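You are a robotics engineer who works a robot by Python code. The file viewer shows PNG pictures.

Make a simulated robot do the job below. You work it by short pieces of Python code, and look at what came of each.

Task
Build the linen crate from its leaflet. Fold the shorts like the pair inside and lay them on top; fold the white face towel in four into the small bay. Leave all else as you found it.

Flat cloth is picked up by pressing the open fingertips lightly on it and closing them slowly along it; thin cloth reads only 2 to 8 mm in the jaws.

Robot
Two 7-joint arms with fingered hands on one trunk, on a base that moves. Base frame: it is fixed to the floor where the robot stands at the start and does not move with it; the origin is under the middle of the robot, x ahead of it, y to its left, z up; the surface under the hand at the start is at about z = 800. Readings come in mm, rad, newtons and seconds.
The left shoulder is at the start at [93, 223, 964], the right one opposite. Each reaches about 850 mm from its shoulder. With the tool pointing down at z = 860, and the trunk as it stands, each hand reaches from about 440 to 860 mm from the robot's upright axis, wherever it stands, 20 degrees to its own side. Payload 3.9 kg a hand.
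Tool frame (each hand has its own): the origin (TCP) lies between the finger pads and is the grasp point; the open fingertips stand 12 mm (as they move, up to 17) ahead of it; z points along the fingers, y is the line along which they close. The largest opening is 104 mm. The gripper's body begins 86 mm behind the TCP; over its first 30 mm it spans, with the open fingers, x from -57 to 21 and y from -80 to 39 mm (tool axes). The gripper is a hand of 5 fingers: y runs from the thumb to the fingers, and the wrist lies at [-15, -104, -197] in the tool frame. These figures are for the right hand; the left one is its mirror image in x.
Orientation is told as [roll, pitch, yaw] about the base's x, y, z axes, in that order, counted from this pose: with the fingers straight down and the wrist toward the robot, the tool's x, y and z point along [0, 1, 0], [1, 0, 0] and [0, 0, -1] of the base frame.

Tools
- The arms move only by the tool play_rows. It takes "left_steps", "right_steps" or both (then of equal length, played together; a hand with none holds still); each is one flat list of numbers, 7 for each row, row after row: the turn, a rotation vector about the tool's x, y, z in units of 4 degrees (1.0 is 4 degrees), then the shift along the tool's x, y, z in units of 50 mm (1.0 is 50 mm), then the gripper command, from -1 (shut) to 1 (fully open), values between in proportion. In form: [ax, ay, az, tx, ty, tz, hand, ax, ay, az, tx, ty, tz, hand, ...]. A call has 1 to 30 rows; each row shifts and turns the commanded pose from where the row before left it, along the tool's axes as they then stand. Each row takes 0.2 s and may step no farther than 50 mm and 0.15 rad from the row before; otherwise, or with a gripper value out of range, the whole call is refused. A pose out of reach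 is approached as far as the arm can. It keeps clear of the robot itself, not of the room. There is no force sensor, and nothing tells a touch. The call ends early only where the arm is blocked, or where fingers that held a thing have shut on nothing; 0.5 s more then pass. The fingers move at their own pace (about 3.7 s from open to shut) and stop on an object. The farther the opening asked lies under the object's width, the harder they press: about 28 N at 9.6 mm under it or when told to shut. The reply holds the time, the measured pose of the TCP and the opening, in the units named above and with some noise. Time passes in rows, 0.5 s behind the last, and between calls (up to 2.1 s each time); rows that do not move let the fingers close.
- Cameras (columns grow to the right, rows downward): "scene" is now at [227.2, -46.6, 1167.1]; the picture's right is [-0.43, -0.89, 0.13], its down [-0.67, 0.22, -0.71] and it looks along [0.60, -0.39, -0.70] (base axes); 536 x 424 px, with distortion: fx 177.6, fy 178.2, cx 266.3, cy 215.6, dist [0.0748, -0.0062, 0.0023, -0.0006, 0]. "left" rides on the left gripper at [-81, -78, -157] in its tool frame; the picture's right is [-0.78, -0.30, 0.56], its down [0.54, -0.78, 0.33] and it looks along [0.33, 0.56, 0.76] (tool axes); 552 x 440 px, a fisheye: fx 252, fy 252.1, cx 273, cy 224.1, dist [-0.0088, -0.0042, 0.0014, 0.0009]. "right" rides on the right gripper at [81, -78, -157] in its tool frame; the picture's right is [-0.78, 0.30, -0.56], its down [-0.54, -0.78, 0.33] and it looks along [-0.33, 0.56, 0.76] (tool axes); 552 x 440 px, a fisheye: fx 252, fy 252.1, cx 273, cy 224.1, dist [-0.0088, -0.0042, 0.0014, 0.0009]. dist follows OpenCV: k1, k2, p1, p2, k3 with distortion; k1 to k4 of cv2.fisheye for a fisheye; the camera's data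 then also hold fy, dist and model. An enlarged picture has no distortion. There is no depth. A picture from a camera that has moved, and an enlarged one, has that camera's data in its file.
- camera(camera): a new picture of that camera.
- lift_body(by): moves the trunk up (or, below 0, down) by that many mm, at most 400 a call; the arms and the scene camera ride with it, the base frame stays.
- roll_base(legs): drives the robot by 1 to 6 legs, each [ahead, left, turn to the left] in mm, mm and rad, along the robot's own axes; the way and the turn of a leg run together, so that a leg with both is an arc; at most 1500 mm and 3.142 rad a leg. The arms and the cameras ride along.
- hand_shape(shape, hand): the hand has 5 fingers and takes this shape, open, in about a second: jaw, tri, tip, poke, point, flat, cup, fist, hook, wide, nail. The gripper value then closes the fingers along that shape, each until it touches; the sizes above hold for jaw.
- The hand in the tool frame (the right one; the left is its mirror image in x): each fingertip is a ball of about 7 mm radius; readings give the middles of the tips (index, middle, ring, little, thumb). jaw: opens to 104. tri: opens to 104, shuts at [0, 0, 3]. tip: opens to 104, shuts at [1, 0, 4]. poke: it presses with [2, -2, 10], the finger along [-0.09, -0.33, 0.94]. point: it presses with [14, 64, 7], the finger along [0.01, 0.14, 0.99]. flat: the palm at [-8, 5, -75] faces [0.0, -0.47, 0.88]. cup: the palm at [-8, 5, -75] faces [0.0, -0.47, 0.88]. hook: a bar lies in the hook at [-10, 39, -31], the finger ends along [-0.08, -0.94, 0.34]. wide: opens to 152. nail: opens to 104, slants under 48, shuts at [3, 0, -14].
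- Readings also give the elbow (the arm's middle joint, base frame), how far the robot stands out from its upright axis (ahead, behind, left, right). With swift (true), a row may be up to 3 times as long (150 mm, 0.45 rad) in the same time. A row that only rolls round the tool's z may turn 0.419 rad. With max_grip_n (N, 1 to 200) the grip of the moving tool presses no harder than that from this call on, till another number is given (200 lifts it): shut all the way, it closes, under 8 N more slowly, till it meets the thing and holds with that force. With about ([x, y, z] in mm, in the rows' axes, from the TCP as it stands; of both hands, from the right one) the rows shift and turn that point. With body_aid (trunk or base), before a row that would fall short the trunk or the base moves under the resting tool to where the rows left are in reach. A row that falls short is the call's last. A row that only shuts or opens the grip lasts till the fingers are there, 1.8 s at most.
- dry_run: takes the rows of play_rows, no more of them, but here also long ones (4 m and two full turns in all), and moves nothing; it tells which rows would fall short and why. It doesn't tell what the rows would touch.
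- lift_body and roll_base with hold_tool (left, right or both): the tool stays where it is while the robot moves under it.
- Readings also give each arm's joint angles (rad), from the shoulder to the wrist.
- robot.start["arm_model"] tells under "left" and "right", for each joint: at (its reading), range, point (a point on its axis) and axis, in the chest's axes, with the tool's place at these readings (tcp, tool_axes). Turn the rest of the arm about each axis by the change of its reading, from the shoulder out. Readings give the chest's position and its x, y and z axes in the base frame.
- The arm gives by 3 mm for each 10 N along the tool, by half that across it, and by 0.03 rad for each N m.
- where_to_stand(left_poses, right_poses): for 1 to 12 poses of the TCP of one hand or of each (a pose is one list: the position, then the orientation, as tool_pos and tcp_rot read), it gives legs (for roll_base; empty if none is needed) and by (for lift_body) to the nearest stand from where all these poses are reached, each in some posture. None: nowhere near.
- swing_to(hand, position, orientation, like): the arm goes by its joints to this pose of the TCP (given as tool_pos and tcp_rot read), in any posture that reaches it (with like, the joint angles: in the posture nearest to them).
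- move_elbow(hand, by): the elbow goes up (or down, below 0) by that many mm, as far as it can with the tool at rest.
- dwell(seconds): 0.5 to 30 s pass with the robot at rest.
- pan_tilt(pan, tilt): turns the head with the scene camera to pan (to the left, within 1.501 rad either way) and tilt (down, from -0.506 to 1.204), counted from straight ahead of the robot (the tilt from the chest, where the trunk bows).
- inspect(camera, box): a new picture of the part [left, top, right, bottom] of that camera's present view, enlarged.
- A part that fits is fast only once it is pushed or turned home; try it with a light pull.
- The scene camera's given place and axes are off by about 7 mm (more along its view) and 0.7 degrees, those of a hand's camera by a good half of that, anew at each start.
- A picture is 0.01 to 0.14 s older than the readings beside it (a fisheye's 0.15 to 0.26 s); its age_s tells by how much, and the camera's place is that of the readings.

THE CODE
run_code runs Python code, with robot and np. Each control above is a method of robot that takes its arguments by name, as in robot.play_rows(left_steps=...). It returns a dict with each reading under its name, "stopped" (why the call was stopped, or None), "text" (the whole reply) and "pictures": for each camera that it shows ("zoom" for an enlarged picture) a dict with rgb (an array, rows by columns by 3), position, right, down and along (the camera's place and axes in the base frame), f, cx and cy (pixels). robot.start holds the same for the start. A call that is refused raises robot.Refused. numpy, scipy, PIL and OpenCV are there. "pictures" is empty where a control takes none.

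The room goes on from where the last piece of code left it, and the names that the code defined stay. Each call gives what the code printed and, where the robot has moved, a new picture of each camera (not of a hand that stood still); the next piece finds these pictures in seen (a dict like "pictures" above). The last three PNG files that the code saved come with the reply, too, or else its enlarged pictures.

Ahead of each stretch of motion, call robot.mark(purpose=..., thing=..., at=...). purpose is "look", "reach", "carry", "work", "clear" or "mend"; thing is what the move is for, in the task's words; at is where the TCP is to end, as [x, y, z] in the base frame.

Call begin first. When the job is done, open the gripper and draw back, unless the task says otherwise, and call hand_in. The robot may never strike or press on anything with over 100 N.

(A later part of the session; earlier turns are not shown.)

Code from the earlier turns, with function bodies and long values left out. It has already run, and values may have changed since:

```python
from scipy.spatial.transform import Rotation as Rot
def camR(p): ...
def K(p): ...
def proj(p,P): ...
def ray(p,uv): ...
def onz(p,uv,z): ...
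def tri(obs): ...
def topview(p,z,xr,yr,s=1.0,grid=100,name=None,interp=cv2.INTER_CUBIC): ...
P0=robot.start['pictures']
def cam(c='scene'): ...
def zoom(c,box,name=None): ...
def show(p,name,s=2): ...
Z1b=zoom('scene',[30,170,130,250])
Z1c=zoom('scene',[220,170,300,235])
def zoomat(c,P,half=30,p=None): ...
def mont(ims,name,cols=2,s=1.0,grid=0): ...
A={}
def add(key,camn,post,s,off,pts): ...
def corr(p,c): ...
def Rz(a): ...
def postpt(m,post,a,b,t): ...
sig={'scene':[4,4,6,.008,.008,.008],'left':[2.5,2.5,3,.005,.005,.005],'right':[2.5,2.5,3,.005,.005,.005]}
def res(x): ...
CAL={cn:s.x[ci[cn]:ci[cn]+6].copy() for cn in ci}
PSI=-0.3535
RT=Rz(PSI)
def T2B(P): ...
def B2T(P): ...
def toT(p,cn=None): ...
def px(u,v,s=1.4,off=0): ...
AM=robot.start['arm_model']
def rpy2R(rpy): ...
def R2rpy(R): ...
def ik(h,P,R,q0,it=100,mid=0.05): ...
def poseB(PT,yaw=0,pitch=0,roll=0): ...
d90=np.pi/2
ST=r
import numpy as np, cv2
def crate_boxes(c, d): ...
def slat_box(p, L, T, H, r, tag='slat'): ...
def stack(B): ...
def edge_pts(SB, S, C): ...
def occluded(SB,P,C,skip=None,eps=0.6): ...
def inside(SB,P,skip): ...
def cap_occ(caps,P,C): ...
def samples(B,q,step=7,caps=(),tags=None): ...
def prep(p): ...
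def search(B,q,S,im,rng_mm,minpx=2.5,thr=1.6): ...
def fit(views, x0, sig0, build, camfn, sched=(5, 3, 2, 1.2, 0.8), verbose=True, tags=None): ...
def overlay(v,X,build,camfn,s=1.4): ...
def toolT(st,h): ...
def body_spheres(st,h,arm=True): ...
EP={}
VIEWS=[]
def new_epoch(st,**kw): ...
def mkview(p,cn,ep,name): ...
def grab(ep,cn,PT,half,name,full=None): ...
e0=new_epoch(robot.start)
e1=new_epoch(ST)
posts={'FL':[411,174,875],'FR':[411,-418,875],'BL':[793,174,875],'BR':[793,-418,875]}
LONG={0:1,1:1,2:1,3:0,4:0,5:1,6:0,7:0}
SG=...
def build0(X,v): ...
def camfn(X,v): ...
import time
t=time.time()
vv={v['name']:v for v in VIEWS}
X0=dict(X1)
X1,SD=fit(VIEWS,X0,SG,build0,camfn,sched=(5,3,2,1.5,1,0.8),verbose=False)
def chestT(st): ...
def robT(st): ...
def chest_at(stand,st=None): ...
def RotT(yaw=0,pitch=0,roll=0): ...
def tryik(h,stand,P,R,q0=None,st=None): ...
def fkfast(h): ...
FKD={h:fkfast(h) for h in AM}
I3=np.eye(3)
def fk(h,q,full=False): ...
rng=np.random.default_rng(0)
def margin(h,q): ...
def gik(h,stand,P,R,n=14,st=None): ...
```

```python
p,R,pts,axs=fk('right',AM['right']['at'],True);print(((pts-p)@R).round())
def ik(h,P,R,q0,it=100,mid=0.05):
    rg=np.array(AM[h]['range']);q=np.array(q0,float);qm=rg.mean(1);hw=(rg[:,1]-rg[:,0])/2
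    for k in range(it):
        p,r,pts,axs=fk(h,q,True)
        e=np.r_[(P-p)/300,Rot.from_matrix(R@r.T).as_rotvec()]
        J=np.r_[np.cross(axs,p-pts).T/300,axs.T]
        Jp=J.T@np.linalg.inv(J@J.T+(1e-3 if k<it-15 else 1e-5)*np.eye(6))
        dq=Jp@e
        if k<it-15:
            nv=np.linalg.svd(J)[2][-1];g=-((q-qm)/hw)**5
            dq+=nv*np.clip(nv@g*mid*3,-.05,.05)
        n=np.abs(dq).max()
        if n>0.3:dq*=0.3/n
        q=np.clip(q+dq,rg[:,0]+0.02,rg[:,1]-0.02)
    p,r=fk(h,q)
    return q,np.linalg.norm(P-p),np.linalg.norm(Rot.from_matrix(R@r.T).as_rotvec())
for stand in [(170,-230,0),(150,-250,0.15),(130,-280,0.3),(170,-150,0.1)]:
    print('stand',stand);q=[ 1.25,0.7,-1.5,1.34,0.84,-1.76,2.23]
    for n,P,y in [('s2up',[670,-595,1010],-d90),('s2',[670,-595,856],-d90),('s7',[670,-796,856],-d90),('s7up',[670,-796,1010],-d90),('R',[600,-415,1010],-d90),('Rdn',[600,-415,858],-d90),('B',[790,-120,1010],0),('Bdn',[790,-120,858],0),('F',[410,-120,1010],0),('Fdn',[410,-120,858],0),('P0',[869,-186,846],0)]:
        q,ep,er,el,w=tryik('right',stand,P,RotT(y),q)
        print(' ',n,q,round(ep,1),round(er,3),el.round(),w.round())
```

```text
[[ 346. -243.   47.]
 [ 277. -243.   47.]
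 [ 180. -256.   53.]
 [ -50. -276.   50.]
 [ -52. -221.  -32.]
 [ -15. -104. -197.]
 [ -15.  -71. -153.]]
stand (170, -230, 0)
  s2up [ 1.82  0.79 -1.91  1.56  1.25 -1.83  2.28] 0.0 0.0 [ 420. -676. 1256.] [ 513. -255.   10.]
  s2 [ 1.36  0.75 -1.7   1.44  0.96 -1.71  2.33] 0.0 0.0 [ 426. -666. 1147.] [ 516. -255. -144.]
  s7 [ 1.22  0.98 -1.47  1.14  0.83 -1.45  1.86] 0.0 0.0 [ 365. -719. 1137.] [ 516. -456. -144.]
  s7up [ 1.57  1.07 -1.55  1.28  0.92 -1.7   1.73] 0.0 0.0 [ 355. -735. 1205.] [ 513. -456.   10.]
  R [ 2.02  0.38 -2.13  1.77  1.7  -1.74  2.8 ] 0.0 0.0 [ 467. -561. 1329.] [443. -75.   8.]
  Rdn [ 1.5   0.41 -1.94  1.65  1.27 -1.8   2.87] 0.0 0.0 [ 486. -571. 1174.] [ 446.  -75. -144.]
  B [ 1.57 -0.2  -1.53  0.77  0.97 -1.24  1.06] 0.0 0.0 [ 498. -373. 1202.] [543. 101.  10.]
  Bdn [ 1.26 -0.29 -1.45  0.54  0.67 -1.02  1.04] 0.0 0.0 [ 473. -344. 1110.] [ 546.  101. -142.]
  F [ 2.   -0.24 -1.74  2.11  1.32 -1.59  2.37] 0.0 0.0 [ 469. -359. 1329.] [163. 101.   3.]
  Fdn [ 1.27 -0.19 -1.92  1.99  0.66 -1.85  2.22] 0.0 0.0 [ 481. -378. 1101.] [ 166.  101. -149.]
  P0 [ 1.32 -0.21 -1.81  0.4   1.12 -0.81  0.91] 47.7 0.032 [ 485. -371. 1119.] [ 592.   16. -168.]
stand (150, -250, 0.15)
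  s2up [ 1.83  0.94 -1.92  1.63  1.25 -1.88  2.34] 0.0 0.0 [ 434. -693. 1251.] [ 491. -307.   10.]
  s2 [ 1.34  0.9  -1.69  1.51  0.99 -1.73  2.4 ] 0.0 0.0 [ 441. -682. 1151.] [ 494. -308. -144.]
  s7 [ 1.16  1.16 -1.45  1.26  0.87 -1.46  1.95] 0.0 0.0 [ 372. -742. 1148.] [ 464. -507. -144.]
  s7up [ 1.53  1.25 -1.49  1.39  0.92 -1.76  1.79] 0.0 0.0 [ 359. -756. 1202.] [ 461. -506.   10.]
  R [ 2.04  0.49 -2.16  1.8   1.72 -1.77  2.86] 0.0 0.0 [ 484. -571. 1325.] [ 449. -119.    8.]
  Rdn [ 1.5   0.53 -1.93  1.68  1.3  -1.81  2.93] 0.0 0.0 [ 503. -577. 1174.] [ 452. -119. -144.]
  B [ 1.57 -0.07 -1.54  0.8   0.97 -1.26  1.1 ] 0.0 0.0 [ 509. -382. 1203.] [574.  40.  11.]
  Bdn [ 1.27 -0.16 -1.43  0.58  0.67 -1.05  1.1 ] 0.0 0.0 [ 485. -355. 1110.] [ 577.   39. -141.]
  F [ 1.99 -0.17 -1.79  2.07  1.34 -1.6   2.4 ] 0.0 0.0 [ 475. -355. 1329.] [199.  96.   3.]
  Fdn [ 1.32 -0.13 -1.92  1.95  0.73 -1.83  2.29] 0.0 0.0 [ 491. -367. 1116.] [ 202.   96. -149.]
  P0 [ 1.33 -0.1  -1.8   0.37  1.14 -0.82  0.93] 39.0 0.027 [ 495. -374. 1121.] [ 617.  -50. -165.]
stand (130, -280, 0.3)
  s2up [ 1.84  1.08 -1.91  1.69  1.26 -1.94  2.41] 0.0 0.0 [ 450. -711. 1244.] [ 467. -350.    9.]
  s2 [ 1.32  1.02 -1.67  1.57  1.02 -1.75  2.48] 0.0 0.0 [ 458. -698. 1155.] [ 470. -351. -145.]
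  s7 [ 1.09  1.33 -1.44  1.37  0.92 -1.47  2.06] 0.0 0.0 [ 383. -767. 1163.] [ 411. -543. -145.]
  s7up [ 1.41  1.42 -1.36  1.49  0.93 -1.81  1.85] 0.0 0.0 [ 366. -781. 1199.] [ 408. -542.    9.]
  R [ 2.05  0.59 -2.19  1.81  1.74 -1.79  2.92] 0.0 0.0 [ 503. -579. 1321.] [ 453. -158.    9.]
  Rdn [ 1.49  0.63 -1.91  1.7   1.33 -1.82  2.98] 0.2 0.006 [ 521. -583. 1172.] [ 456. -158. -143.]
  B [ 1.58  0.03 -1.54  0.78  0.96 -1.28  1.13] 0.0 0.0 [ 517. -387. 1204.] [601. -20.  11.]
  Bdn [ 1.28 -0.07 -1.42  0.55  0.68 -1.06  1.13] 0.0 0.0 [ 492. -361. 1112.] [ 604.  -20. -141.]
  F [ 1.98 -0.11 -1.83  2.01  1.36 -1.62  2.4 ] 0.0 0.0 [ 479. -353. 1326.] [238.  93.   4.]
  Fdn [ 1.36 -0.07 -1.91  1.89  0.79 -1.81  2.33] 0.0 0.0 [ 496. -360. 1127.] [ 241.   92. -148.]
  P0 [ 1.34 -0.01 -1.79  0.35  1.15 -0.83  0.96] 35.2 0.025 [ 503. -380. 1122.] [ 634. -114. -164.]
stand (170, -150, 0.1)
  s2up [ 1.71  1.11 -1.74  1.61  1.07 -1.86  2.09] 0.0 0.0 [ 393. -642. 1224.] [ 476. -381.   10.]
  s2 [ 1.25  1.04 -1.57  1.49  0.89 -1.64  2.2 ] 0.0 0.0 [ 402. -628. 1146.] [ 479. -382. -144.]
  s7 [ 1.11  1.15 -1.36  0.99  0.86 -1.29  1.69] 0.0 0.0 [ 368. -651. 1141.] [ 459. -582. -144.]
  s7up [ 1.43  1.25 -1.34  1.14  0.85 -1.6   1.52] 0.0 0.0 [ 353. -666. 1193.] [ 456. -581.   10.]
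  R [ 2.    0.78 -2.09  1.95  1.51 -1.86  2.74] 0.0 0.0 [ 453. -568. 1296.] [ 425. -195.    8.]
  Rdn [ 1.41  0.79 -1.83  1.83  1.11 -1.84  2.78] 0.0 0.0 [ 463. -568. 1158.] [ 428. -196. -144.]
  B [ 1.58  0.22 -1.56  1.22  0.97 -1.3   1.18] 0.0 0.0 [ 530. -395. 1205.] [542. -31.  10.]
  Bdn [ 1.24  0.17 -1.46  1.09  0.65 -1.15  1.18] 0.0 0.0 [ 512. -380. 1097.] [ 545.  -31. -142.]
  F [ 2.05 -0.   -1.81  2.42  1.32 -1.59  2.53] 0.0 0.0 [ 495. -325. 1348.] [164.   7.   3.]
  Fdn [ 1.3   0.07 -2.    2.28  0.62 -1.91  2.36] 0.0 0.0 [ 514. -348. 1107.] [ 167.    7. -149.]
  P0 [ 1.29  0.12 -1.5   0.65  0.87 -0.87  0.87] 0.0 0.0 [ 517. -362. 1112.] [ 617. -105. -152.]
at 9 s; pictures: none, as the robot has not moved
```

```python
lib2='''
from scipy.spatial.transform import Slerp
def dense(P0,R0_,g0,wps,blend=40):
    # wps: list of (P,R or None,g or None). returns dense arrays and waypoint parameter
    Ps=[np.array(P0,float)];Rs=[R0_];gs=[g0]
    for w in wps:
        Ps.append(np.array(w[0],float));Rs.append(Rs[-1] if len(w)<2 or w[1] is None else w[1]);gs.append(gs[-1] if len(w)<3 or w[2] is None else w[2])
    Ps=np.array(Ps);n=len(Ps)-1;u=np.linspace(0,n,n*200+1)
    P=np.stack([np.interp(u,np.arange(n+1),Ps[:,k]) for k in range(3)],1)
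    for i in range(1,n):
        b=blend[i-1] if hasattr(blend,'__len__') else blend
        l1=np.linalg.norm(Ps[i]-Ps[i-1]);l2=np.linalg.norm(Ps[i+1]-Ps[i])
        if b<=0 or l1<1 or l2<1: continue
        f1=min(b/l1,.5);f2=min(b/l2,.5);a=Ps[i]+(Ps[i-1]-Ps[i])*f1;c=Ps[i]+(Ps[i+1]-Ps[i])*f2
        m=(u>=i-f1)&(u<=i+f2);t=np.interp(u[m],[i-f1,i,i+f2],[0,.5,1])[:,None]
        P[m]=a*(1-t)**2+2*Ps[i]*t*(1-t)+c*t**2
    R=Slerp(np.arange(n+1),Rot.from_matrix(np.array(Rs)))(u)
    return u,P,R,np.interp(u,np.arange(n+1),gs)
GRIP={'left':1.0,'right':1.0}
def plan(moves,v=45,w=0.14,blend=40,ease=True,start=None):
    D={}
    for h,wps in moves.items():
        P,R=start[h] if start else toolT(ST,h);D[h]=dense(P,R,GRIP[h],wps,blend)
    N=max(len(d[0]) for d in D.values());nseg=(N-1)//200
    cost=np.zeros(N-1);idx={}
    vv=np.repeat(np.broadcast_to(np.array(v,float),(nseg,)),200)
    for h,(u,P,R,g) in D.items():
        idx[h]=np.round(np.linspace(0,len(u)-1,N)).astype(int) if len(u)!=N else np.arange(N)
        c=np.linalg.norm(np.diff(P,axis=0),axis=1);c2=(R[:-1].inv()*R[1:]).magnitude()
        cs=np.interp(np.linspace(0,1,N),np.linspace(0,1,len(u)),np.r_[0,np.cumsum(c)]);cs2=np.interp(np.linspace(0,1,N),np.linspace(0,1,len(u)),np.r_[0,np.cumsum(c2)])
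        cost=np.maximum(cost,np.maximum(np.diff(cs)/vv,np.diff(cs2)/w))
    s=np.r_[0,np.cumsum(cost+1e-7)];tot=s[-1]
    if ease and tot>1.5:
        n=int(np.ceil(tot+1.0));wt=np.ones(n);wt[0]=wt[-1]=0.5
    else: n=max(1,int(np.ceil(tot)));wt=np.ones(n)
    t=np.interp(np.r_[0,np.cumsum(wt)]/wt.sum()*tot,s,np.linspace(0,1,N))
    out={};trk={}
    for h,(u,P,R,g) in D.items():
        uu=t*u[-1];Pk=np.stack([np.interp(uu,u,P[:,k]) for k in range(3)],1);Rk=Slerp(u,R)(np.clip(uu,0,u[-1]));gk=np.interp(uu,u,g)
        rows=[]
        for i in range(n):
            rows.append(list((Rk[i].inv()*Rk[i+1]).as_rotvec()/np.radians(4))+list(Rk[i].inv().apply(Pk[i+1]-Pk[i])/50)+[float(np.clip(gk[i+1],-1,1))])
        out[h]=np.array(rows);trk[h]=(Pk,Rk.as_matrix())
    return out,trk
def brief(r):
    s='t=%s stop=%s rob=%s'%(r.get('time'),r.get('stopped'),robT(r).round(3).tolist())
    for h in('left','right'):
        P,R=toolT(r,h);s+='\\n %s P=%s rpy=%s w=%s q=%s el=%s'%(h[0],P.round(1).tolist(),R2rpy(R).round(3).tolist(),r[h+'_width'],np.round(r[h+'_joint angles'],2).tolist(),B2T(r[h+'_elbow']).round().tolist())
    print(s)
def upd(r,show=True):
    global ST
    ST=r
    ex=[l for l in r['text'].split('\\n') if not any(l.startswith(k) for k in('time','left_','right_','trunk travel','robot x','stands out','chest','head pan'))]
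    if ex: print('NOTE',ex)
    if show: brief(r)
    return r
def play(rows,show=True,**kw):
    n=len(next(iter(rows.values())));k=int(np.ceil(n/30));cuts=np.linspace(0,n,k+1).round().astype(int)
    for a,b in zip(cuts[:-1],cuts[1:]):
        r=robot.play_rows(**{h+'_steps':[round(float(x),5) for x in rows[h][a:b].ravel()] for h in rows},**kw)
        for h in rows: GRIP[h]=float(rows[h][b-1][6])
        upd(r,False)
        if r['stopped']: break
    if show: brief(r)
    return r
def dry(rows):
    r=robot.dry_run(**{h+'_steps':[round(float(x),5) for x in rows[h][:30].ravel()] for h in rows});print('DRY',len(next(iter(rows.values()))),r['text'])
    return r
def go(moves,v=45,w=0.14,blend=40,ease=True,show=True,**kw):
    rows,_=plan(moves,v,w,blend,ease);return play(rows,show,**kw)
def gw(width): return float(np.clip(width/104*2-1,-1,1))
def grip(d,n=1,show=True,**kw):
    return play({h:np.array([[0,0,0,0,0,0,g]]*n,float) for h,g in d.items()},show,**kw)
def mark(purpose,thing,PT): robot.mark(purpose=purpose,thing=thing,at=[float(round(v,1)) for v in T2B(PT)])
def leg_to(stand,frm=None):
    r=robT(ST) if frm is None else np.array(frm,float);d=Rz(-r[2])[:2,:2]@(np.array(stand[:2])-r[:2]);a=stand[2]-r[2]
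    if abs(a)>1e-4:
        V=np.array([[np.sin(a),-(1-np.cos(a))],[1-np.cos(a),np.sin(a)]])/a;d=np.linalg.solve(V,d)
    return [float(d[0]),float(d[1]),float(a)]
def ride(P,stand,frm=None):
    r=robT(ST) if frm is None else np.array(frm,float)
    return np.array([stand[0],stand[1],0])+Rz(stand[2]-r[2])@(np.array(P,float)-[r[0],r[1],0])
def lookat(PT,stand=None):
    c,R=chestT(ST) if stand is None else chest_at(stand);d=R.T@(np.array(PT,float)-(c+R@np.array([60,0,230.])))
    return dict(pan=float(np.clip(np.arctan2(d[1],d[0]),-1.5,1.5)),tilt=float(np.clip(np.arctan2(-d[2],np.hypot(d[0],d[1])),-.5,1.2)))
'''
open('lib2.py','w').write(lib2);exec(lib2)
SA=(90,-280,0.15)
q=[1.25,0.7,-1.5,1.34,0.84,-1.76,2.23]
for n,P,y in [('s2up',[670,-595,1000],-d90),('s2',[670,-595,856],-d90),('s1',[670,-555,856],-d90),('s2up',[670,-595,1020],-d90),('mid',[580,-330,1020],-.8),('F',[410,-120,1010],0),('Fdn',[410,-120,858],0)]:
    q,ep,er,el,w=tryik('right',SA,P,RotT(y),q);print(' ',n,q,round(ep,1),round(er,3),el.round(),w.round())
    if n=='s2up' and P[2]==1000: qpre=q.copy()
q0=np.array(ST['right_joint angles']);c,Rc=chestT(ST)
for t in np.linspace(0,1,9):
    p,R,pts,_=fk('right',q0*(1-t)+qpre*t,True);print((c+Rc@p).round(),(Rc@R)[:,2],(c+Rc@pts[3]).round())
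```

```text
s2up [ 1.75  0.74 -1.87  1.33  1.24 -1.84  2.25] 0.0 0.0 [ 415. -670. 1241.] [ 555. -287.    1.]
  s2 [ 1.36  0.69 -1.68  1.2   1.01 -1.69  2.29] 0.0 0.0 [ 418. -655. 1145.] [ 558. -287. -143.]
  s1 [ 1.36  0.61 -1.67  1.18  1.01 -1.74  2.34] 0.0 0.0 [ 428. -632. 1141.] [ 564. -248. -143.]
  s2up [ 1.81  0.73 -1.92  1.33  1.28 -1.84  2.24] 0.0 0.0 [ 413. -668. 1257.] [ 555. -287.   21.]
  mid [ 1.92  0.35 -1.95  1.76  1.36 -1.69  2.3 ] 0.0 0.0 [ 444. -551. 1304.] [432. -40.  18.]
  F [ 1.91 -0.14 -1.8   1.87  1.26 -1.58  2.18] 0.0 0.0 [ 428. -394. 1305.] [262. 117.   4.]
  Fdn [ 1.3  -0.1  -1.83  1.76  0.68 -1.73  2.08] 0.0 0.0 [ 432. -404. 1111.] [ 265.  117. -148.]
[ 487. -353. 1012.] [-0. -0. -1.] [ 122. -529. 1165.]
[ 477. -344.  957.] [-0.18  0.24 -0.95] [ 127. -519. 1119.]
[ 475. -299.  907.] [-0.31  0.45 -0.84] [ 152. -499. 1074.]
[ 478. -233.  874.] [-0.42  0.58 -0.7 ] [ 195. -469. 1043.]
[ 485. -165.  858.] [-0.5   0.6  -0.62] [ 249. -434. 1034.]
[ 498. -116.  858.] [-0.53  0.55 -0.64] [ 307. -396. 1050.]
[526. -99. 873.] [-0.48  0.43 -0.76] [ 357. -360. 1094.]
[ 574. -123.  914.] [-0.3   0.25 -0.92] [ 390. -331. 1160.]
[ 634. -187. 1000.] [-0. -0. -1.] [ 399. -312. 1241.]
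at 9 s; pictures: none, as the robot has not moved
```

```python
now=robT(ST)
dyaw=now[2]-SA[2]
Ppre=ride([670,-595,990],now,SA)
Lpark=np.array([now[0],now[1],0])+Rz(now[2])@np.array([500,350,1100.])
rows,trk=plan({'right':[(Ppre,RotT(-d90+dyaw),gw(30))],'left':[(Lpark,RotT(now[2]-1.2))]})
print(Ppre,Lpark);dry(rows)
print(leg_to(SA),lookat([600,-450,850],SA))
```

```text
[ 633.9  -187.16  990.  ] [ 350.13  505.57 1100.  ]
DRY 14 every row is in reach
left fingertips at the last pose, as now bent (base frame): [[519.0, 298.0, 1098.0], [536.0, 303.0, 1097.0], [552.0, 309.0, 1101.0], [565.0, 317.0, 1120.0], [483.0, 409.0, 1099.0]]
right fingertips at the last pose, as now bent (base frame): [[527.0, -452.0, 988.0], [510.0, -451.0, 987.0], [493.0, -448.0, 991.0], [479.0, -444.0, 1010.0], [538.0, -336.0, 989.0]]
[14.272847408227886, -297.54539002278625, -0.2035] {'pan': -0.48570301780488867, 'tilt': 0.8446726179171241}
at 9 s; pictures: scene
```

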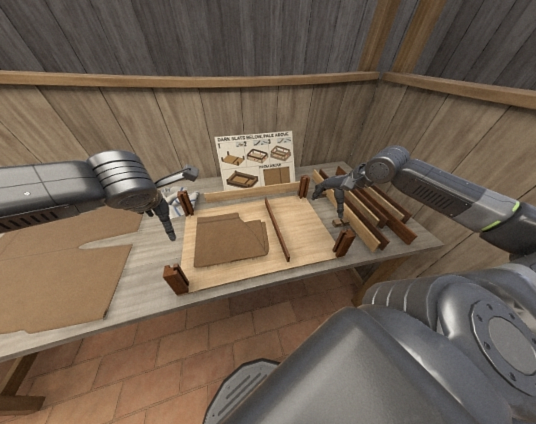

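```python
mark('reach','long dark slat',[670,-595,990])
rows,trk=plan({'right':[(Ppre,RotT(-d90+dyaw),gw(20))],'left':[(Lpark,RotT(now[2]-1.2))]})
r=play(rows)
if not r['stopped']:
    r=upd(robot.roll_base(legs=[leg_to(SA)]))
    r=upd(robot.pan_tilt(pan=-0.2,tilt=0.9),False)
    print(r['right_fingertips'],r['stands out'],r['chest position'])
```

```text
NOTE ["left joints allow a turn about the tool's z of: [1.047, -3.84]", "right joints allow a turn about the tool's z of: [0.0, -2.967]"]
t=12.8 stop=None rob=[2.21, 4.12, 0.354]
 l P=[350.4, 507.3, 1099.9] rpy=[-0.002, 0.0, -0.851] w=103.7 q=[1.82, 1.08, -1.62, 1.29, 2.17, -1.38, -0.99] el=[-1.0, 535.0, 1245.0]
 r P=[633.8, -186.1, 990.9] rpy=[0.003, -0.003, -1.363] w=19.3 q=[-1.13, 2.52, 0.77, 1.35, 1.55, -1.57, 2.31] el=[394.0, -283.0, 1304.0]
t=15.1 stop=None rob=[90.59, -282.188, 0.15]
 l P=[534.7, 141.7, 1099.3] rpy=[-0.004, -0.002, -1.054] w=103.7 q=[1.82, 1.08, -1.62, 1.29, 2.17, -1.38, -0.99] el=[197.0, 238.0, 1245.0]
 r P=[669.9, -595.4, 992.2] rpy=[0.004, -0.005, -1.568] w=19.3 q=[-1.13, 2.52, 0.77, 1.35, 1.55, -1.57, 2.32] el=[417.0, -645.0, 1305.0]
[[5.6, 17.3, 4.3], [-11.3, 16.9, 4.2], [-27.4, 18.2, -0.2], [-43.0, 19.9, -12.3], [-0.1, -18.2, 3.3]] [580.0, 350.0, 570.0, 480.0] [-38.0, -293.9, 1206.3]
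at 16 s; pictures: scene, right, left
```

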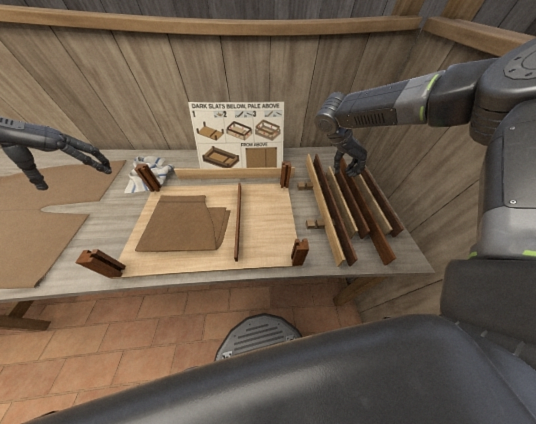

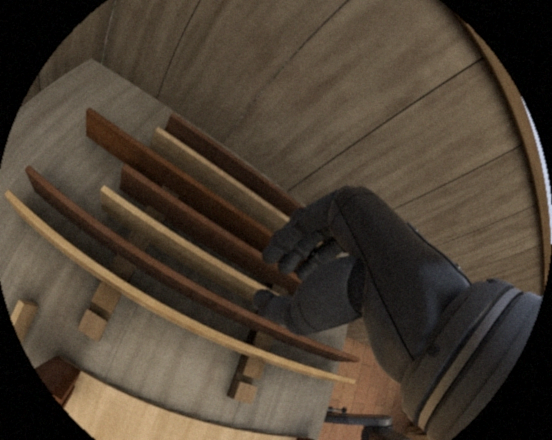

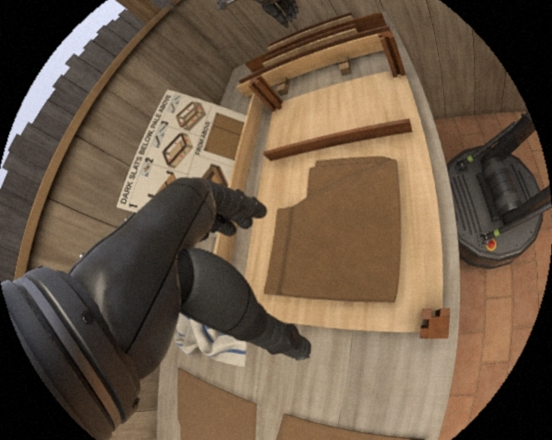

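```python
q0=np.array(ST['right_joint angles']);c,Rc=chestT(ST);now=robT(ST)
def simswing(qa,qb,h='right',n=9):
    for t in np.linspace(0,1,n):
        p,R,pts,_=fk(h,qa*(1-t)+qb*t,True);print('  ',(c+Rc@p).round(),(Rc@R)[:,2],'el',(c+Rc@pts[3]).round(),'wr',(c+Rc@pts[5]).round())
for P in ([670,-595,1020],[520,-740,1040],[480,-800,1030]):
    qb,ep,er,el,w=tryik('right',now,P,RotT(-d90),qpre);print(P,qb,ep)
    simswing(q0,qb)
# measure the scene from here as well
e2=new_epoch(ST);V2=[]
for n,P in list(posts.items())+[('rk1',[420,-660,840]),('rk2',[900,-660,840])]:
    v=grab(e2,'scene',P,30,'s'+n)
    if v: V2.append(v)
for cn,n,P,hf in [('left','FL',posts['FL'],30),('left','FR',posts['FR'],30),('left','BR',posts['BR'],30),('right','a',[900,-620,850],50),('right','b',[420,-580,850],35),('right','c',[750,-600,850],60),('right','BR',posts['BR'],35)]:
    v=grab(e2,cn,P,hf,cn[0]+n)
    if v: V2.append(v)
for cn in('scene','left','right'): V2.append(mkview(cam(cn),cn,e2,'f'+cn))
def camfn(X,v):
    q=corr(v['p'],X[v['cam']]);k='d%s%d'%(v['cam'],v['ep'])
    if k in X: q=corr(q,X[k])
    k='b%d'%v['ep']
    if k in X:
        b=X[k];R=Rot.from_rotvec(b[3:]).as_matrix();o=np.array([600,-120,850.])
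        q['position']=o+R@(q['position']-o)+b[:3]
        for a in('right','down','along'): q[a]=R@q[a]
    return q
X0=dict(X1);X0['b2']=np.zeros(6);SG2=dict(SG);SG2['b2']=[5,5,.5,.001,.001,.01]
for cn in CAL:
    for e in(0,1,2): X0['d%s%d'%(cn,e)]=np.zeros(6);SG2['d%s%d'%(cn,e)]=[.5,.5,.5,.001,.001,.001]
X2,SD=fit(VIEWS+V2,X0,SG2,build0,camfn,sched=(8,5,3,2,1.5,1,0.8))
for k in X2: print(k,np.round(X2[k],4).tolist())
```

```text
[670, -595, 1020] [ 1.83  0.73 -1.93  1.34  1.3  -1.83  2.24] 0.0
   [ 668. -597.  993.] [ 0.   -0.01 -1.  ] el [ 416. -642. 1306.] wr [ 652. -491. 1190.]
   [ 629. -784. 1088.] [ 0.12 -0.13 -0.98] el [ 340. -714. 1353.] wr [ 626. -655. 1271.]
   [ 534. -909. 1100.] [ 0.14 -0.12 -0.98] el [ 259. -773. 1345.] wr [ 556. -792. 1289.]
   [ 455. -951. 1031.] [ 0.12  0.02 -0.99] el [ 205. -811. 1292.] wr [ 497. -872. 1236.]
   [ 437. -914.  936.] [ 0.09  0.21 -0.97] el [ 197. -824. 1220.] wr [ 488. -878. 1151.]
   [ 476. -825.  872.] [ 0.02  0.37 -0.93] el [ 237. -811. 1161.] wr [ 531. -816. 1088.]
   [ 544. -722.  865.] [-0.07  0.4  -0.91] el [ 306. -776. 1144.] wr [ 595. -710. 1083.]
   [ 612. -640.  917.] [-0.11  0.27 -0.96] el [ 374. -726. 1179.] wr [ 642. -591. 1133.]
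   [ 670. -595. 1020.] [-0.  0. -1.] el [ 414. -669. 1260.] wr [ 655. -490. 1217.]
[520, -740, 1040] [ 1.82  1.4  -1.73  1.92  1.09 -1.99  2.11] 1.8811828506253907
   [ 668. -597.  993.] [ 0.   -0.01 -1.  ] el [ 416. -642. 1306.] wr [ 652. -491. 1190.]
   [ 639. -741. 1102.] [ 0.1  -0.18 -0.98] el [ 350. -692. 1367.] wr [ 625. -601. 1275.]
   [ 562. -852. 1157.] [ 0.11 -0.25 -0.96] el [ 273. -739. 1387.] wr [ 567. -703. 1323.]
   [ 478. -917. 1148.] [ 0.08 -0.21 -0.97] el [ 204. -779. 1369.] wr [ 504. -779. 1322.]
   [ 424. -931. 1097.] [ 0.05 -0.1  -0.99] el [ 161. -808. 1323.] wr [ 462. -817. 1285.]
   [ 415. -902. 1038.] [ 0.02  0.03 -1.  ] el [ 151. -824. 1268.] wr [ 453. -811. 1239.]
   [ 442. -848. 1002.] [-0.01  0.11 -0.99] el [ 173. -827. 1224.] wr [ 470. -769. 1210.]
   [ 483. -788. 1003.] [-0.02  0.11 -0.99] el [ 213. -821. 1206.] wr [ 493. -705. 1210.]
   [ 522. -739. 1040.] [ 0.01  0.   -1.  ] el [ 256. -807. 1221.] wr [ 505. -635. 1237.]
[480, -800, 1030] [ 1.53  1.61 -1.44  1.97  1.01 -1.92  1.96] 1.3923737144427707e-13
   [ 668. -597.  993.] [ 0.   -0.01 -1.  ] el [ 416. -642. 1306.] wr [ 652. -491. 1190.]
   [ 648. -722. 1095.] [ 0.09 -0.18 -0.98] el [ 359. -684. 1364.] wr [ 628. -582. 1269.]
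   [ 586. -825. 1159.] [ 0.1  -0.28 -0.95] el [ 290. -725. 1392.] wr [ 579. -669. 1320.]
   [ 509. -896. 1174.] [ 0.07 -0.29 -0.96] el [ 223. -761. 1388.] wr [ 521. -741. 1335.]
   [ 446. -930. 1146.] [ 0.04 -0.22 -0.97] el [ 171. -791. 1357.] wr [ 471. -788. 1317.]
   [ 415. -928. 1097.] [ 0.01 -0.12 -0.99] el [ 142. -813. 1312.] wr [ 443. -804. 1281.]
   [ 417. -898. 1051.] [-0.   -0.03 -1.  ] el [ 139. -825. 1264.] wr [ 439. -789. 1245.]
   [ 444. -851. 1026.] [-0.01  0.02 -1.  ] el [ 158. -829. 1226.] wr [ 451. -750. 1225.]
   [ 480. -800. 1030.] [-0.  0. -1.] el [ 192. -825. 1209.] wr [ 465. -695. 1227.]
sFL:204/0.18 lFL:283/0.34 lBL:334/0.26 rBL:161/0.28 rFR:250/0.29 sBL:87/0.40 Z1:611/0.19 Z1d:531/0.19 rS1:196/0.28 rS2:134/0.25 rP1:135/0.23 lP1:116/0.35 Z1c:513/0.18 Z1b:87/0.22 fscene:419/0.51 fleft:242/0.59 fright:320/0.32 sFL:199/0.17 sFR:268/0.28 sBL:222/0.17 sBR:322/0.17 srk1:314/0.29 srk2:201/0.15 srk3:345/0.19 sdv1:124/0.24 sdv2:214/0.33 rdv1:72/0.25 rdv2:223/0.18 ldv2:60/0.15 sFL:191/0.16 sFR:246/0.21 sBL:225/0.20 sBR:377/0.23 srk1:324/0.44 srk2:334/0.19 lFL:151/0.40 lFR:243/0.35 lBR:460/0.29 ra:180/0.30 rb:21/0.37 rc:313/0.36 rBR:100/0.22 fscene:442/0.52 fleft:412/0.58 fright:392/0.21
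crate [601.4719, -120.3012, 814.1738, 0.0007]
dims [416.1905, 626.2884, 124.8676, 12.3907, 23.4343, 35.8019, 25.8814, 0.4128, -89.4079, 9.3387, 20.5947, 346.6176]
sl [572.3702, 362.1794, 9.4797, 59.819, 1.9819]
scene [3.3134, -0.9629, -12.5828, -0.0039, 0.0005, -0.0008]
left [-1.7265, -1.358, 0.4565, 0.0017, 0.0079, -0.0059]
right [-0.7708, -4.9053, -1.4617, 0.0045, 0.0024, 0.0011]
s1 [671.7047, -555.6451, 841.1378, 0.0007, -0.0, -0.0084]
s2 [671.9187, -595.8657, 840.8586, 0.0006, 0.0002, -0.0042]
s3 [671.6381, -635.5994, 841.2534, 0.0, 0.0003, -0.0046]
s4 [668.8898, -676.6752, 841.0822, 0.0027, -0.0006, -0.0068]
s5 [671.9319, -716.1191, 840.8918, 0.0013, -0.0001, -0.0108]
s6 [671.8668, -756.3418, 841.0525, -0.0002, -0.0001, -0.0124]
s7 [672.09, -796.2895, 840.5869, 0.0002, 0.0014, -0.0007]
s0 [868.2005, -186.0999, 832.8338, 1.5525, 0.0014, 0.0139]
b2 [-0.3137, -1.0176, -0.0965, -0.0006, -0.0002, -0.0006]
dscene0 [0.1191, 0.1116, 0.1874, -0.0002, -0.0001, 0.0001]
dscene1 [0.1804, 0.2848, -0.3206, 0.0003, -0.0002, -0.0003]
dscene2 [-0.302, -0.4154, 0.1317, -0.0001, 0.0002, 0.0002]
dleft0 [-0.2333, 0.0599, 0.0214, 0.0005, 0.0008, -0.0]
dleft1 [-0.0276, -0.0865, -0.0161, 0.0001, 0.0, -0.0002]
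dleft2 [0.2563, -0.0248, -0.0159, -0.0006, -0.0008, 0.0003]
dright0 [0.1047, 0.1805, -0.0474, -0.0006, 0.0003, -0.0003]
dright1 [-0.242, -0.154, -0.2475, -0.0003, -0.0006, 0.0002]
dright2 [0.1637, -0.0345, 0.2948, 0.0009, 0.0003, 0.0001]
at 16 s; pictures: 108_zoom.png, 110_zoom.png, 112_zoom.png
```

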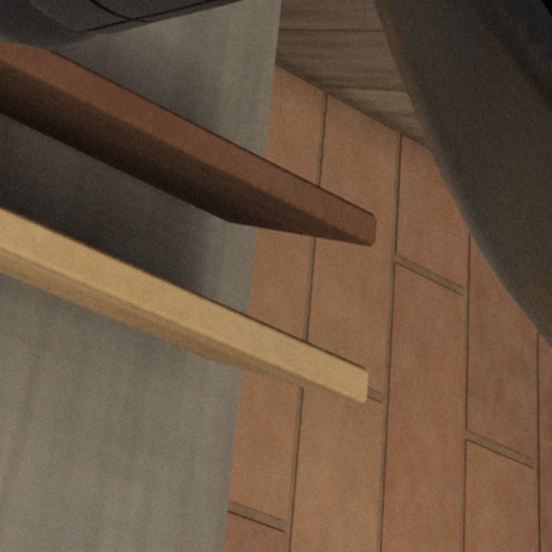

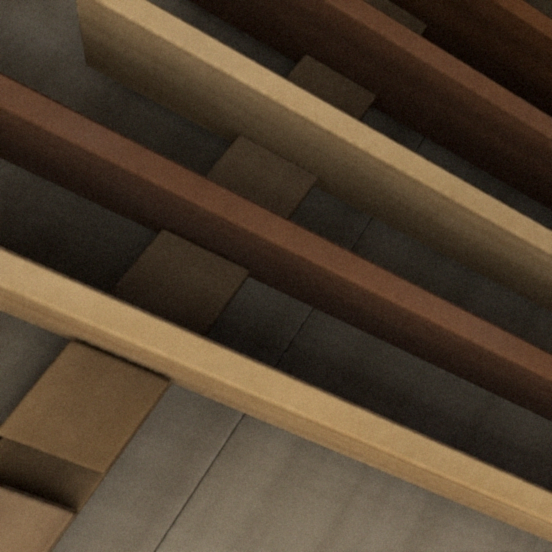

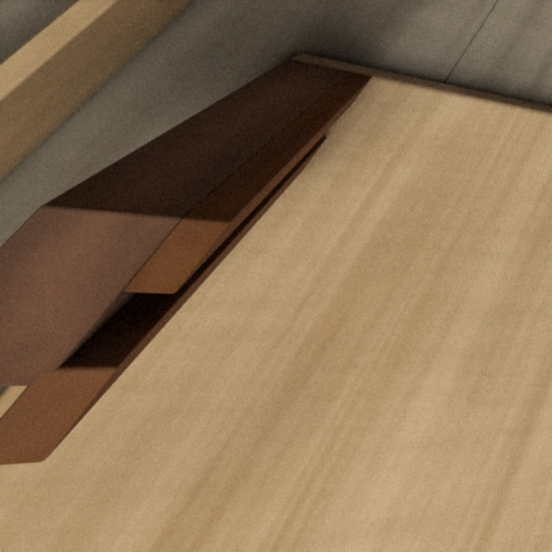

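```python
X2['dims'][7]=13.0;SG['dims']=[4,4,3,1,1,1,1,0,5,2,5,10]
for cn in CAL: CAL[cn]=X2[cn].copy()
rb=[v for v in V2 if v['name']=='rb'][0];q=camfn(X2,rb)
print('wall foot',onz(q,[(277,67),(420,143)],0))
s=toT(cam('scene'),'scene');print(onz(s,[(352,307),(362,324)],0))
mark('mend','right arm posture for the dark slat',[490,-790,1030])
r=go({'right':[([490,-790,1030],RotT(-d90+0.15))]})
q0=np.array(ST['right_joint angles']);c,Rc=chestT(ST);now=robT(ST)
for P in ([490,-790,1030],[540,-740,1030]):
    qb,ep,er,el,w=tryik('right',now,P,RotT(-d90+0.15),[1.2,1.4,-1.2,1.9,1.0,-1.8,2.0]);print(P,qb,ep)
    simswing(q0,qb)
```

```text
wall foot [[-550.79 -946.25    0.  ]
 [-837.87 -949.81    0.  ]]
[[ 399.57 -916.67    0.  ]
 [ 300.84 -945.42    0.  ]]
NOTE ["right joints allow a turn about the tool's z of: [1.396, -4.363]"]
t=18.9 stop=None rob=[90.763, -282.657, 0.15]
 l P=[534.5, 137.6, 1100.9] rpy=[0.0, 0.002, -1.056] w=103.7 q=[1.82, 1.07, -1.62, 1.29, 2.17, -1.38, -0.99] el=[197.0, 237.0, 1245.0]
 r P=[489.8, -790.0, 1029.7] rpy=[-0.002, 0.0, -1.418] w=19.3 q=[-0.37, 1.48, 0.52, 2.01, 0.92, -1.93, 1.8] el=[193.0, -827.0, 1182.0]
[490, -790, 1030] [ 1.11  1.61 -1.04  2.    1.   -1.83  1.86] 3.0212691549237007e-13
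   [ 488. -789. 1032.] [-0. -0. -1.] el [ 191. -825. 1183.] wr [ 457. -687. 1229.]
   [ 494. -782. 1031.] [ 0. -0. -1.] el [ 198. -825. 1186.] wr [ 461. -681. 1228.]
   [ 498. -777. 1032.] [ 0. -0. -1.] el [ 202. -824. 1191.] wr [ 464. -676. 1229.]
   [ 501. -775. 1033.] [ 0.   -0.01 -1.  ] el [ 204. -824. 1197.] wr [ 466. -674. 1229.]
   [ 502. -775. 1034.] [ 0.   -0.01 -1.  ] el [ 205. -824. 1202.] wr [ 466. -673. 1230.]
   [ 501. -777. 1035.] [ 0.   -0.01 -1.  ] el [ 203. -824. 1207.] wr [ 466. -675. 1231.]
   [ 499. -781. 1035.] [ 0.   -0.01 -1.  ] el [ 200. -825. 1211.] wr [ 465. -678. 1231.]
   [ 495. -785. 1033.] [ 0.   -0.01 -1.  ] el [ 195. -826. 1214.] wr [ 462. -683. 1229.]
   [ 490. -790. 1030.] [-0.  0. -1.] el [ 190. -827. 1215.] wr [ 460. -689. 1227.]
[540, -740, 1030] [ 1.53  1.39 -1.44  1.9   0.99 -1.93  1.95] 1.6077746776921858e-13
   [ 488. -789. 1032.] [-0. -0. -1.] el [ 191. -825. 1183.] wr [ 457. -687. 1229.]
   [ 492. -781. 1023.] [-0.    0.02 -1.  ] el [ 197. -824. 1177.] wr [ 463. -685. 1223.]
   [ 498. -772. 1016.] [-0.01  0.05 -1.  ] el [ 205. -822. 1173.] wr [ 469. -680. 1218.]
   [ 505. -763. 1011.] [-0.01  0.06 -1.  ] el [ 215. -819. 1171.] wr [ 477. -674. 1215.]
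   [ 512. -753. 1009.] [-0.01  0.07 -1.  ] el [ 225. -817. 1172.] wr [ 484. -666. 1213.]
   [ 520. -745. 1010.] [-0.01  0.06 -1.  ] el [ 235. -814. 1176.] wr [ 492. -657. 1214.]
   [ 528. -740. 1014.] [-0.01  0.05 -1.  ] el [ 245. -811. 1183.] wr [ 499. -649. 1217.]
   [ 535. -738. 1021.] [-0.01  0.03 -1.  ] el [ 253. -809. 1193.] wr [ 505. -643. 1221.]
   [ 540. -740. 1030.] [-0.  0. -1.] el [ 258. -807. 1205.] wr [ 510. -639. 1227.]
at 19 s; pictures: scene, right
```

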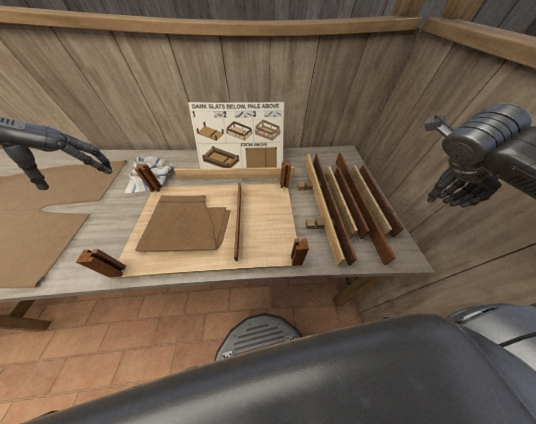

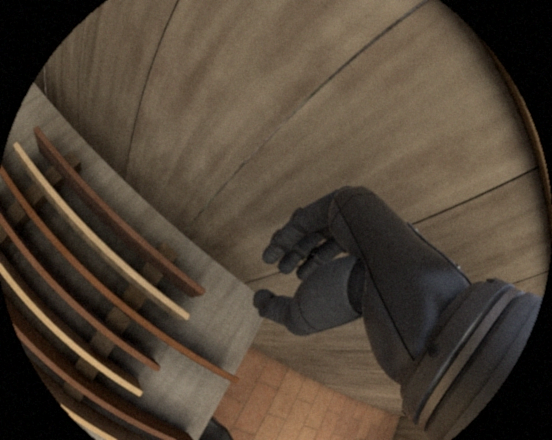

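```python
def swing(h,PT,R,like):
    RB=RT@R
    r=robot.swing_to(hand=h,position=[float(v) for v in T2B(PT)],orientation=[float(v) for v in R2rpy(RB)],like=[float(v) for v in like]);return upd(r)
P=[570,-700,1020]
qb,ep,er,el,w=tryik('right',now,P,RotT(-d90+0.1),[1.3,1.2,-1.3,1.8,1.0,-1.8,2.0]);print(qb,ep);simswing(q0,qb,n=5)
mark('reach','long dark slat',[672,-595,905])
swing('right',P,RotT(-d90+0.1),qb)
rows,_=plan({'right':[([672,-595,960],RotT(-d90)),([672,-595,905],)]})
dry(rows)
play(rows)
```

```text
[ 1.72  1.23 -1.7   1.81  1.07 -1.92  2.1 ] 2.477747184196161e-13
   [ 488. -789. 1032.] [-0. -0. -1.] el [ 191. -825. 1183.] wr [ 457. -687. 1229.]
   [ 497. -763.  996.] [-0.02  0.1  -0.99] el [ 208. -819. 1160.] wr [ 475. -682. 1203.]
   [ 521. -724.  978.] [-0.03  0.16 -0.99] el [ 243. -808. 1153.] wr [ 501. -654. 1190.]
   [ 548. -695.  986.] [-0.03  0.12 -0.99] el [ 281. -795. 1174.] wr [ 527. -618. 1195.]
   [ 570. -700. 1020.] [-0.  0. -1.] el [ 305. -783. 1221.] wr [ 545. -597. 1217.]
t=23.7 stop=None rob=[90.669, -282.691, 0.15]
 l P=[535.1, 137.9, 1100.6] rpy=[-0.002, 0.002, -1.056] w=103.7 q=[1.82, 1.07, -1.61, 1.29, 2.17, -1.38, -0.99] el=[198.0, 237.0, 1244.0]
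 r P=[570.5, -700.2, 1019.5] rpy=[0.003, 0.005, -1.47] w=19.3 q=[1.82, 1.23, -1.82, 1.82, 1.1, -1.89, 2.13] el=[305.0, -785.0, 1231.0]
DRY 6 every row is in reach
right fingertips at the last pose, as now bent (base frame): [[423.0, -809.0, 901.0], [407.0, -803.0, 901.0], [392.0, -799.0, 905.0], [376.0, -795.0, 917.0], [430.0, -774.0, 901.0]]
NOTE ["right joints allow a turn about the tool's z of: [1.047, -1.92]"]
t=25.8 stop=None rob=[90.669, -282.691, 0.15]
 l P=[535.2, 138.6, 1100.2] rpy=[-0.002, 0.0, -1.055] w=103.7 q=[1.81, 1.08, -1.62, 1.29, 2.17, -1.38, -0.99] el=[197.0, 238.0, 1247.0]
 r P=[671.5, -595.1, 904.5] rpy=[0.0, -0.007, -1.571] w=19.3 q=[1.52, 0.71, -1.81, 1.28, 1.12, -1.72, 2.32] el=[422.0, -664.0, 1188.0]
at 26 s; pictures: scene, right
```

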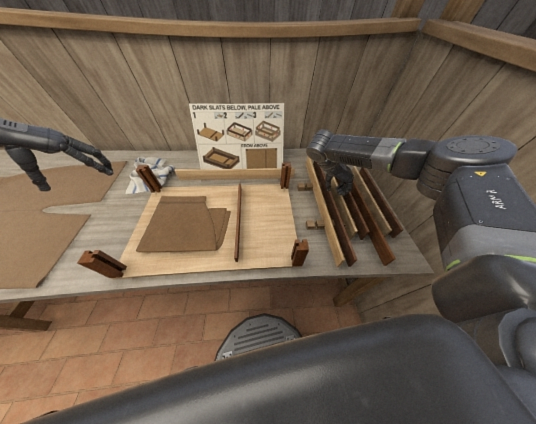

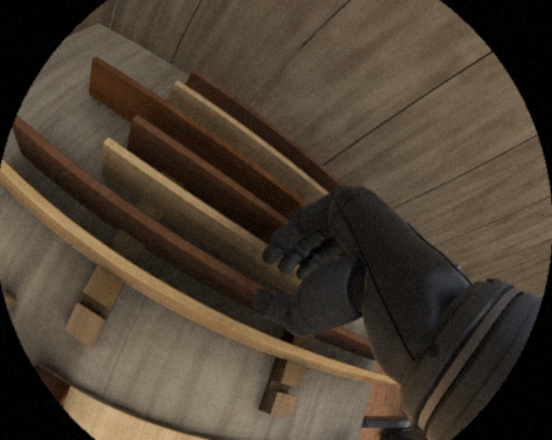

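```python
e3=new_epoch(ST);V3=[]
for cn,n,P,hf in [('scene','h',[672,-595,890],24),('right','a',[860,-620,850],50),('right','b',[420,-570,850],35),('right','c',[700,-595,870],55),('right','d',[780,-560,850],55)]:
    v=grab(e3,cn,P,hf,cn[0]+n)
    if v: V3.append(v)
V3.append(mkview(cam('right'),'right',e3,'fr'))
X0=dict(X2);S3={k:0 for k in X0};X0['b3']=np.zeros(6);S3['b3']=[3,3,1,.001,.001,.003]
X3,SD=fit(V3,X0,S3,build0,camfn,sched=(4,3,2,1.5,1));print(X3['b3'])
mont([V3[0]['p'],V3[3]['p']],'a.png',s=1.6)
```

```text
sh:242/0.28 ra:195/0.32 rc:214/0.52 rd:132/0.48 fr:327/0.19
[-0.97 -0.78 -0.22 -0.   -0.    0.  ]
at 26 s; pictures: a.png
```

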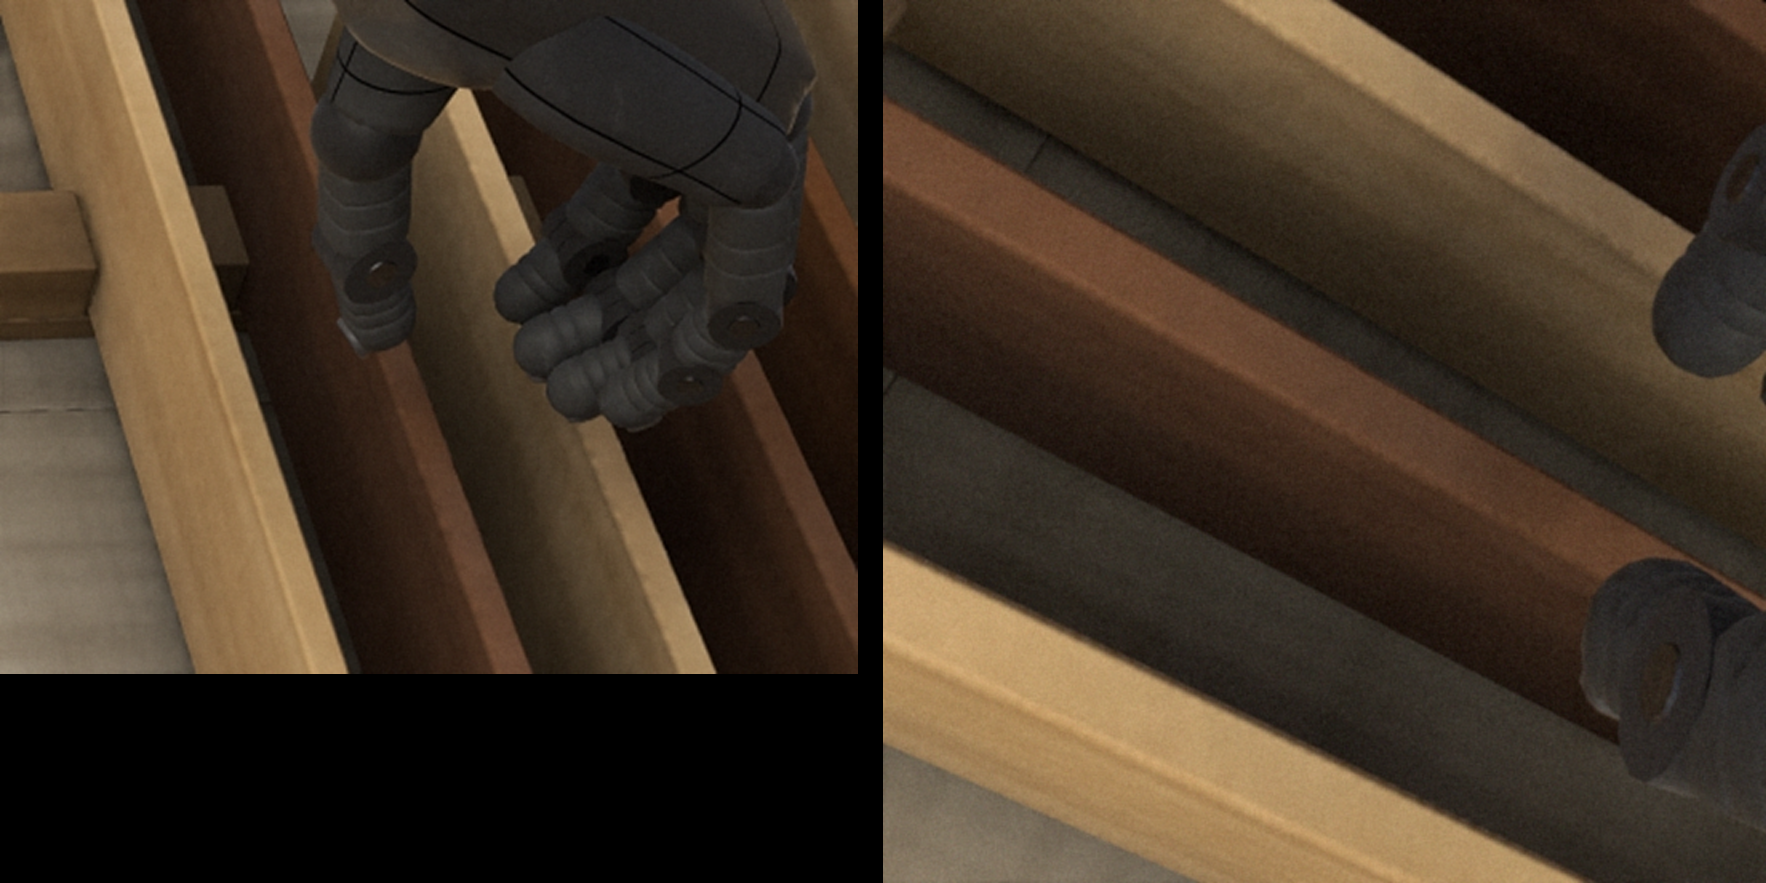

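```python
q=camfn(X3,V3[0]);P,R=toolT(ST,'right');P=P+X3['b3'][:3]
def in_tool_x(q,uv,x):
    d=R.T@ray(q,uv)[0];o=R.T@(q['position']-P);return o+d*(x-o[0])/d[0]
for n,uv,x in [('idx tip',(518,295),5.6),('idx dip',(588,258),-1),('mid tip',(540,348),-11.3),('ring tip',(572,392),-27),('lit tip',(625,403),-43),('lit dip',(685,380),-50),('lit pip',(743,320),-51),('th tip',(380,325),0),('th ip',(381,272),-9),('th mcp',(365,135),0)]:
    print(n,in_tool_x(q,px(*uv,s=1.6),x))
print([(np.round((proj(q,P+R@np.array(t))+.5)*1.6)).tolist() for t in ST['right_fingertips']])
```

```text
idx tip [ 5.6  13.83  0.4 ]
idx dip [ -1.    22.02 -16.74]
mid tip [-11.3   13.75   0.14]
ring tip [-27.    15.46  -2.06]
lit tip [-43.    17.71 -15.07]
lit dip [-50.    23.41 -28.8 ]
lit pip [-51.    28.58 -46.75]
th tip [  0.   -18.34   2.56]
th ip [ -9.   -27.6  -22.68]
th mcp [  0.   -37.33 -53.78]
[[528.0, 308.0], [549.0, 361.0], [583.0, 399.0], [631.0, 412.0], [381.0, 328.0]]
at 26 s; pictures: none, as the robot has not moved
```

```python
mark('reach','long dark slat',[673,-595,858])
r=go({'right':[([673,-595,858],RotT(-d90))]},v=25)
r=grip({'right':-1},max_grip_n=30)
print(r['right_fingertips'])
z=zoomat('scene',T2B([672,-595,880]),24)
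z2=zoomat('right',T2B([690,-595,860]),55)
mont([z,z2],'a.png',s=1.6)
```

```text
NOTE ["right joints allow a turn about the tool's z of: [0.873, -1.745]"]
t=26.8 stop=None rob=[90.669, -282.691, 0.15]
 l P=[535.2, 138.4, 1100.4] rpy=[-0.002, 0.0, -1.056] w=103.7 q=[1.82, 1.08, -1.61, 1.29, 2.17, -1.38, -0.99] el=[197.0, 237.0, 1245.0]
 r P=[672.4, -595.1, 857.8] rpy=[-0.002, 0.002, -1.572] w=19.1 q=[1.46, 0.68, -1.86, 1.21, 1.12, -1.63, 2.34] el=[426.0, -655.0, 1167.0]
NOTE ["right joints allow a turn about the tool's z of: [0.873, -1.745]"]
t=28.4 stop=None rob=[90.669, -282.691, 0.15]
 l P=[535.1, 138.2, 1100.3] rpy=[-0.002, 0.002, -1.056] w=103.7 q=[1.82, 1.08, -1.62, 1.29, 2.17, -1.38, -0.99] el=[197.0, 237.0, 1245.0]
 r P=[672.4, -595.9, 858.1] rpy=[-0.002, 0.002, -1.566] w=0.6 q=[1.46, 0.68, -1.86, 1.21, 1.12, -1.63, 2.33] el=[425.0, -655.0, 1168.0]
[[5.0, 8.1, 3.8], [-9.4, 7.6, 2.3], [-27.4, 6.6, 0.7], [-42.1, 5.3, -13.1], [0.5, -10.6, 3.7]]
at 28 s; pictures: scene, right, a.png
```

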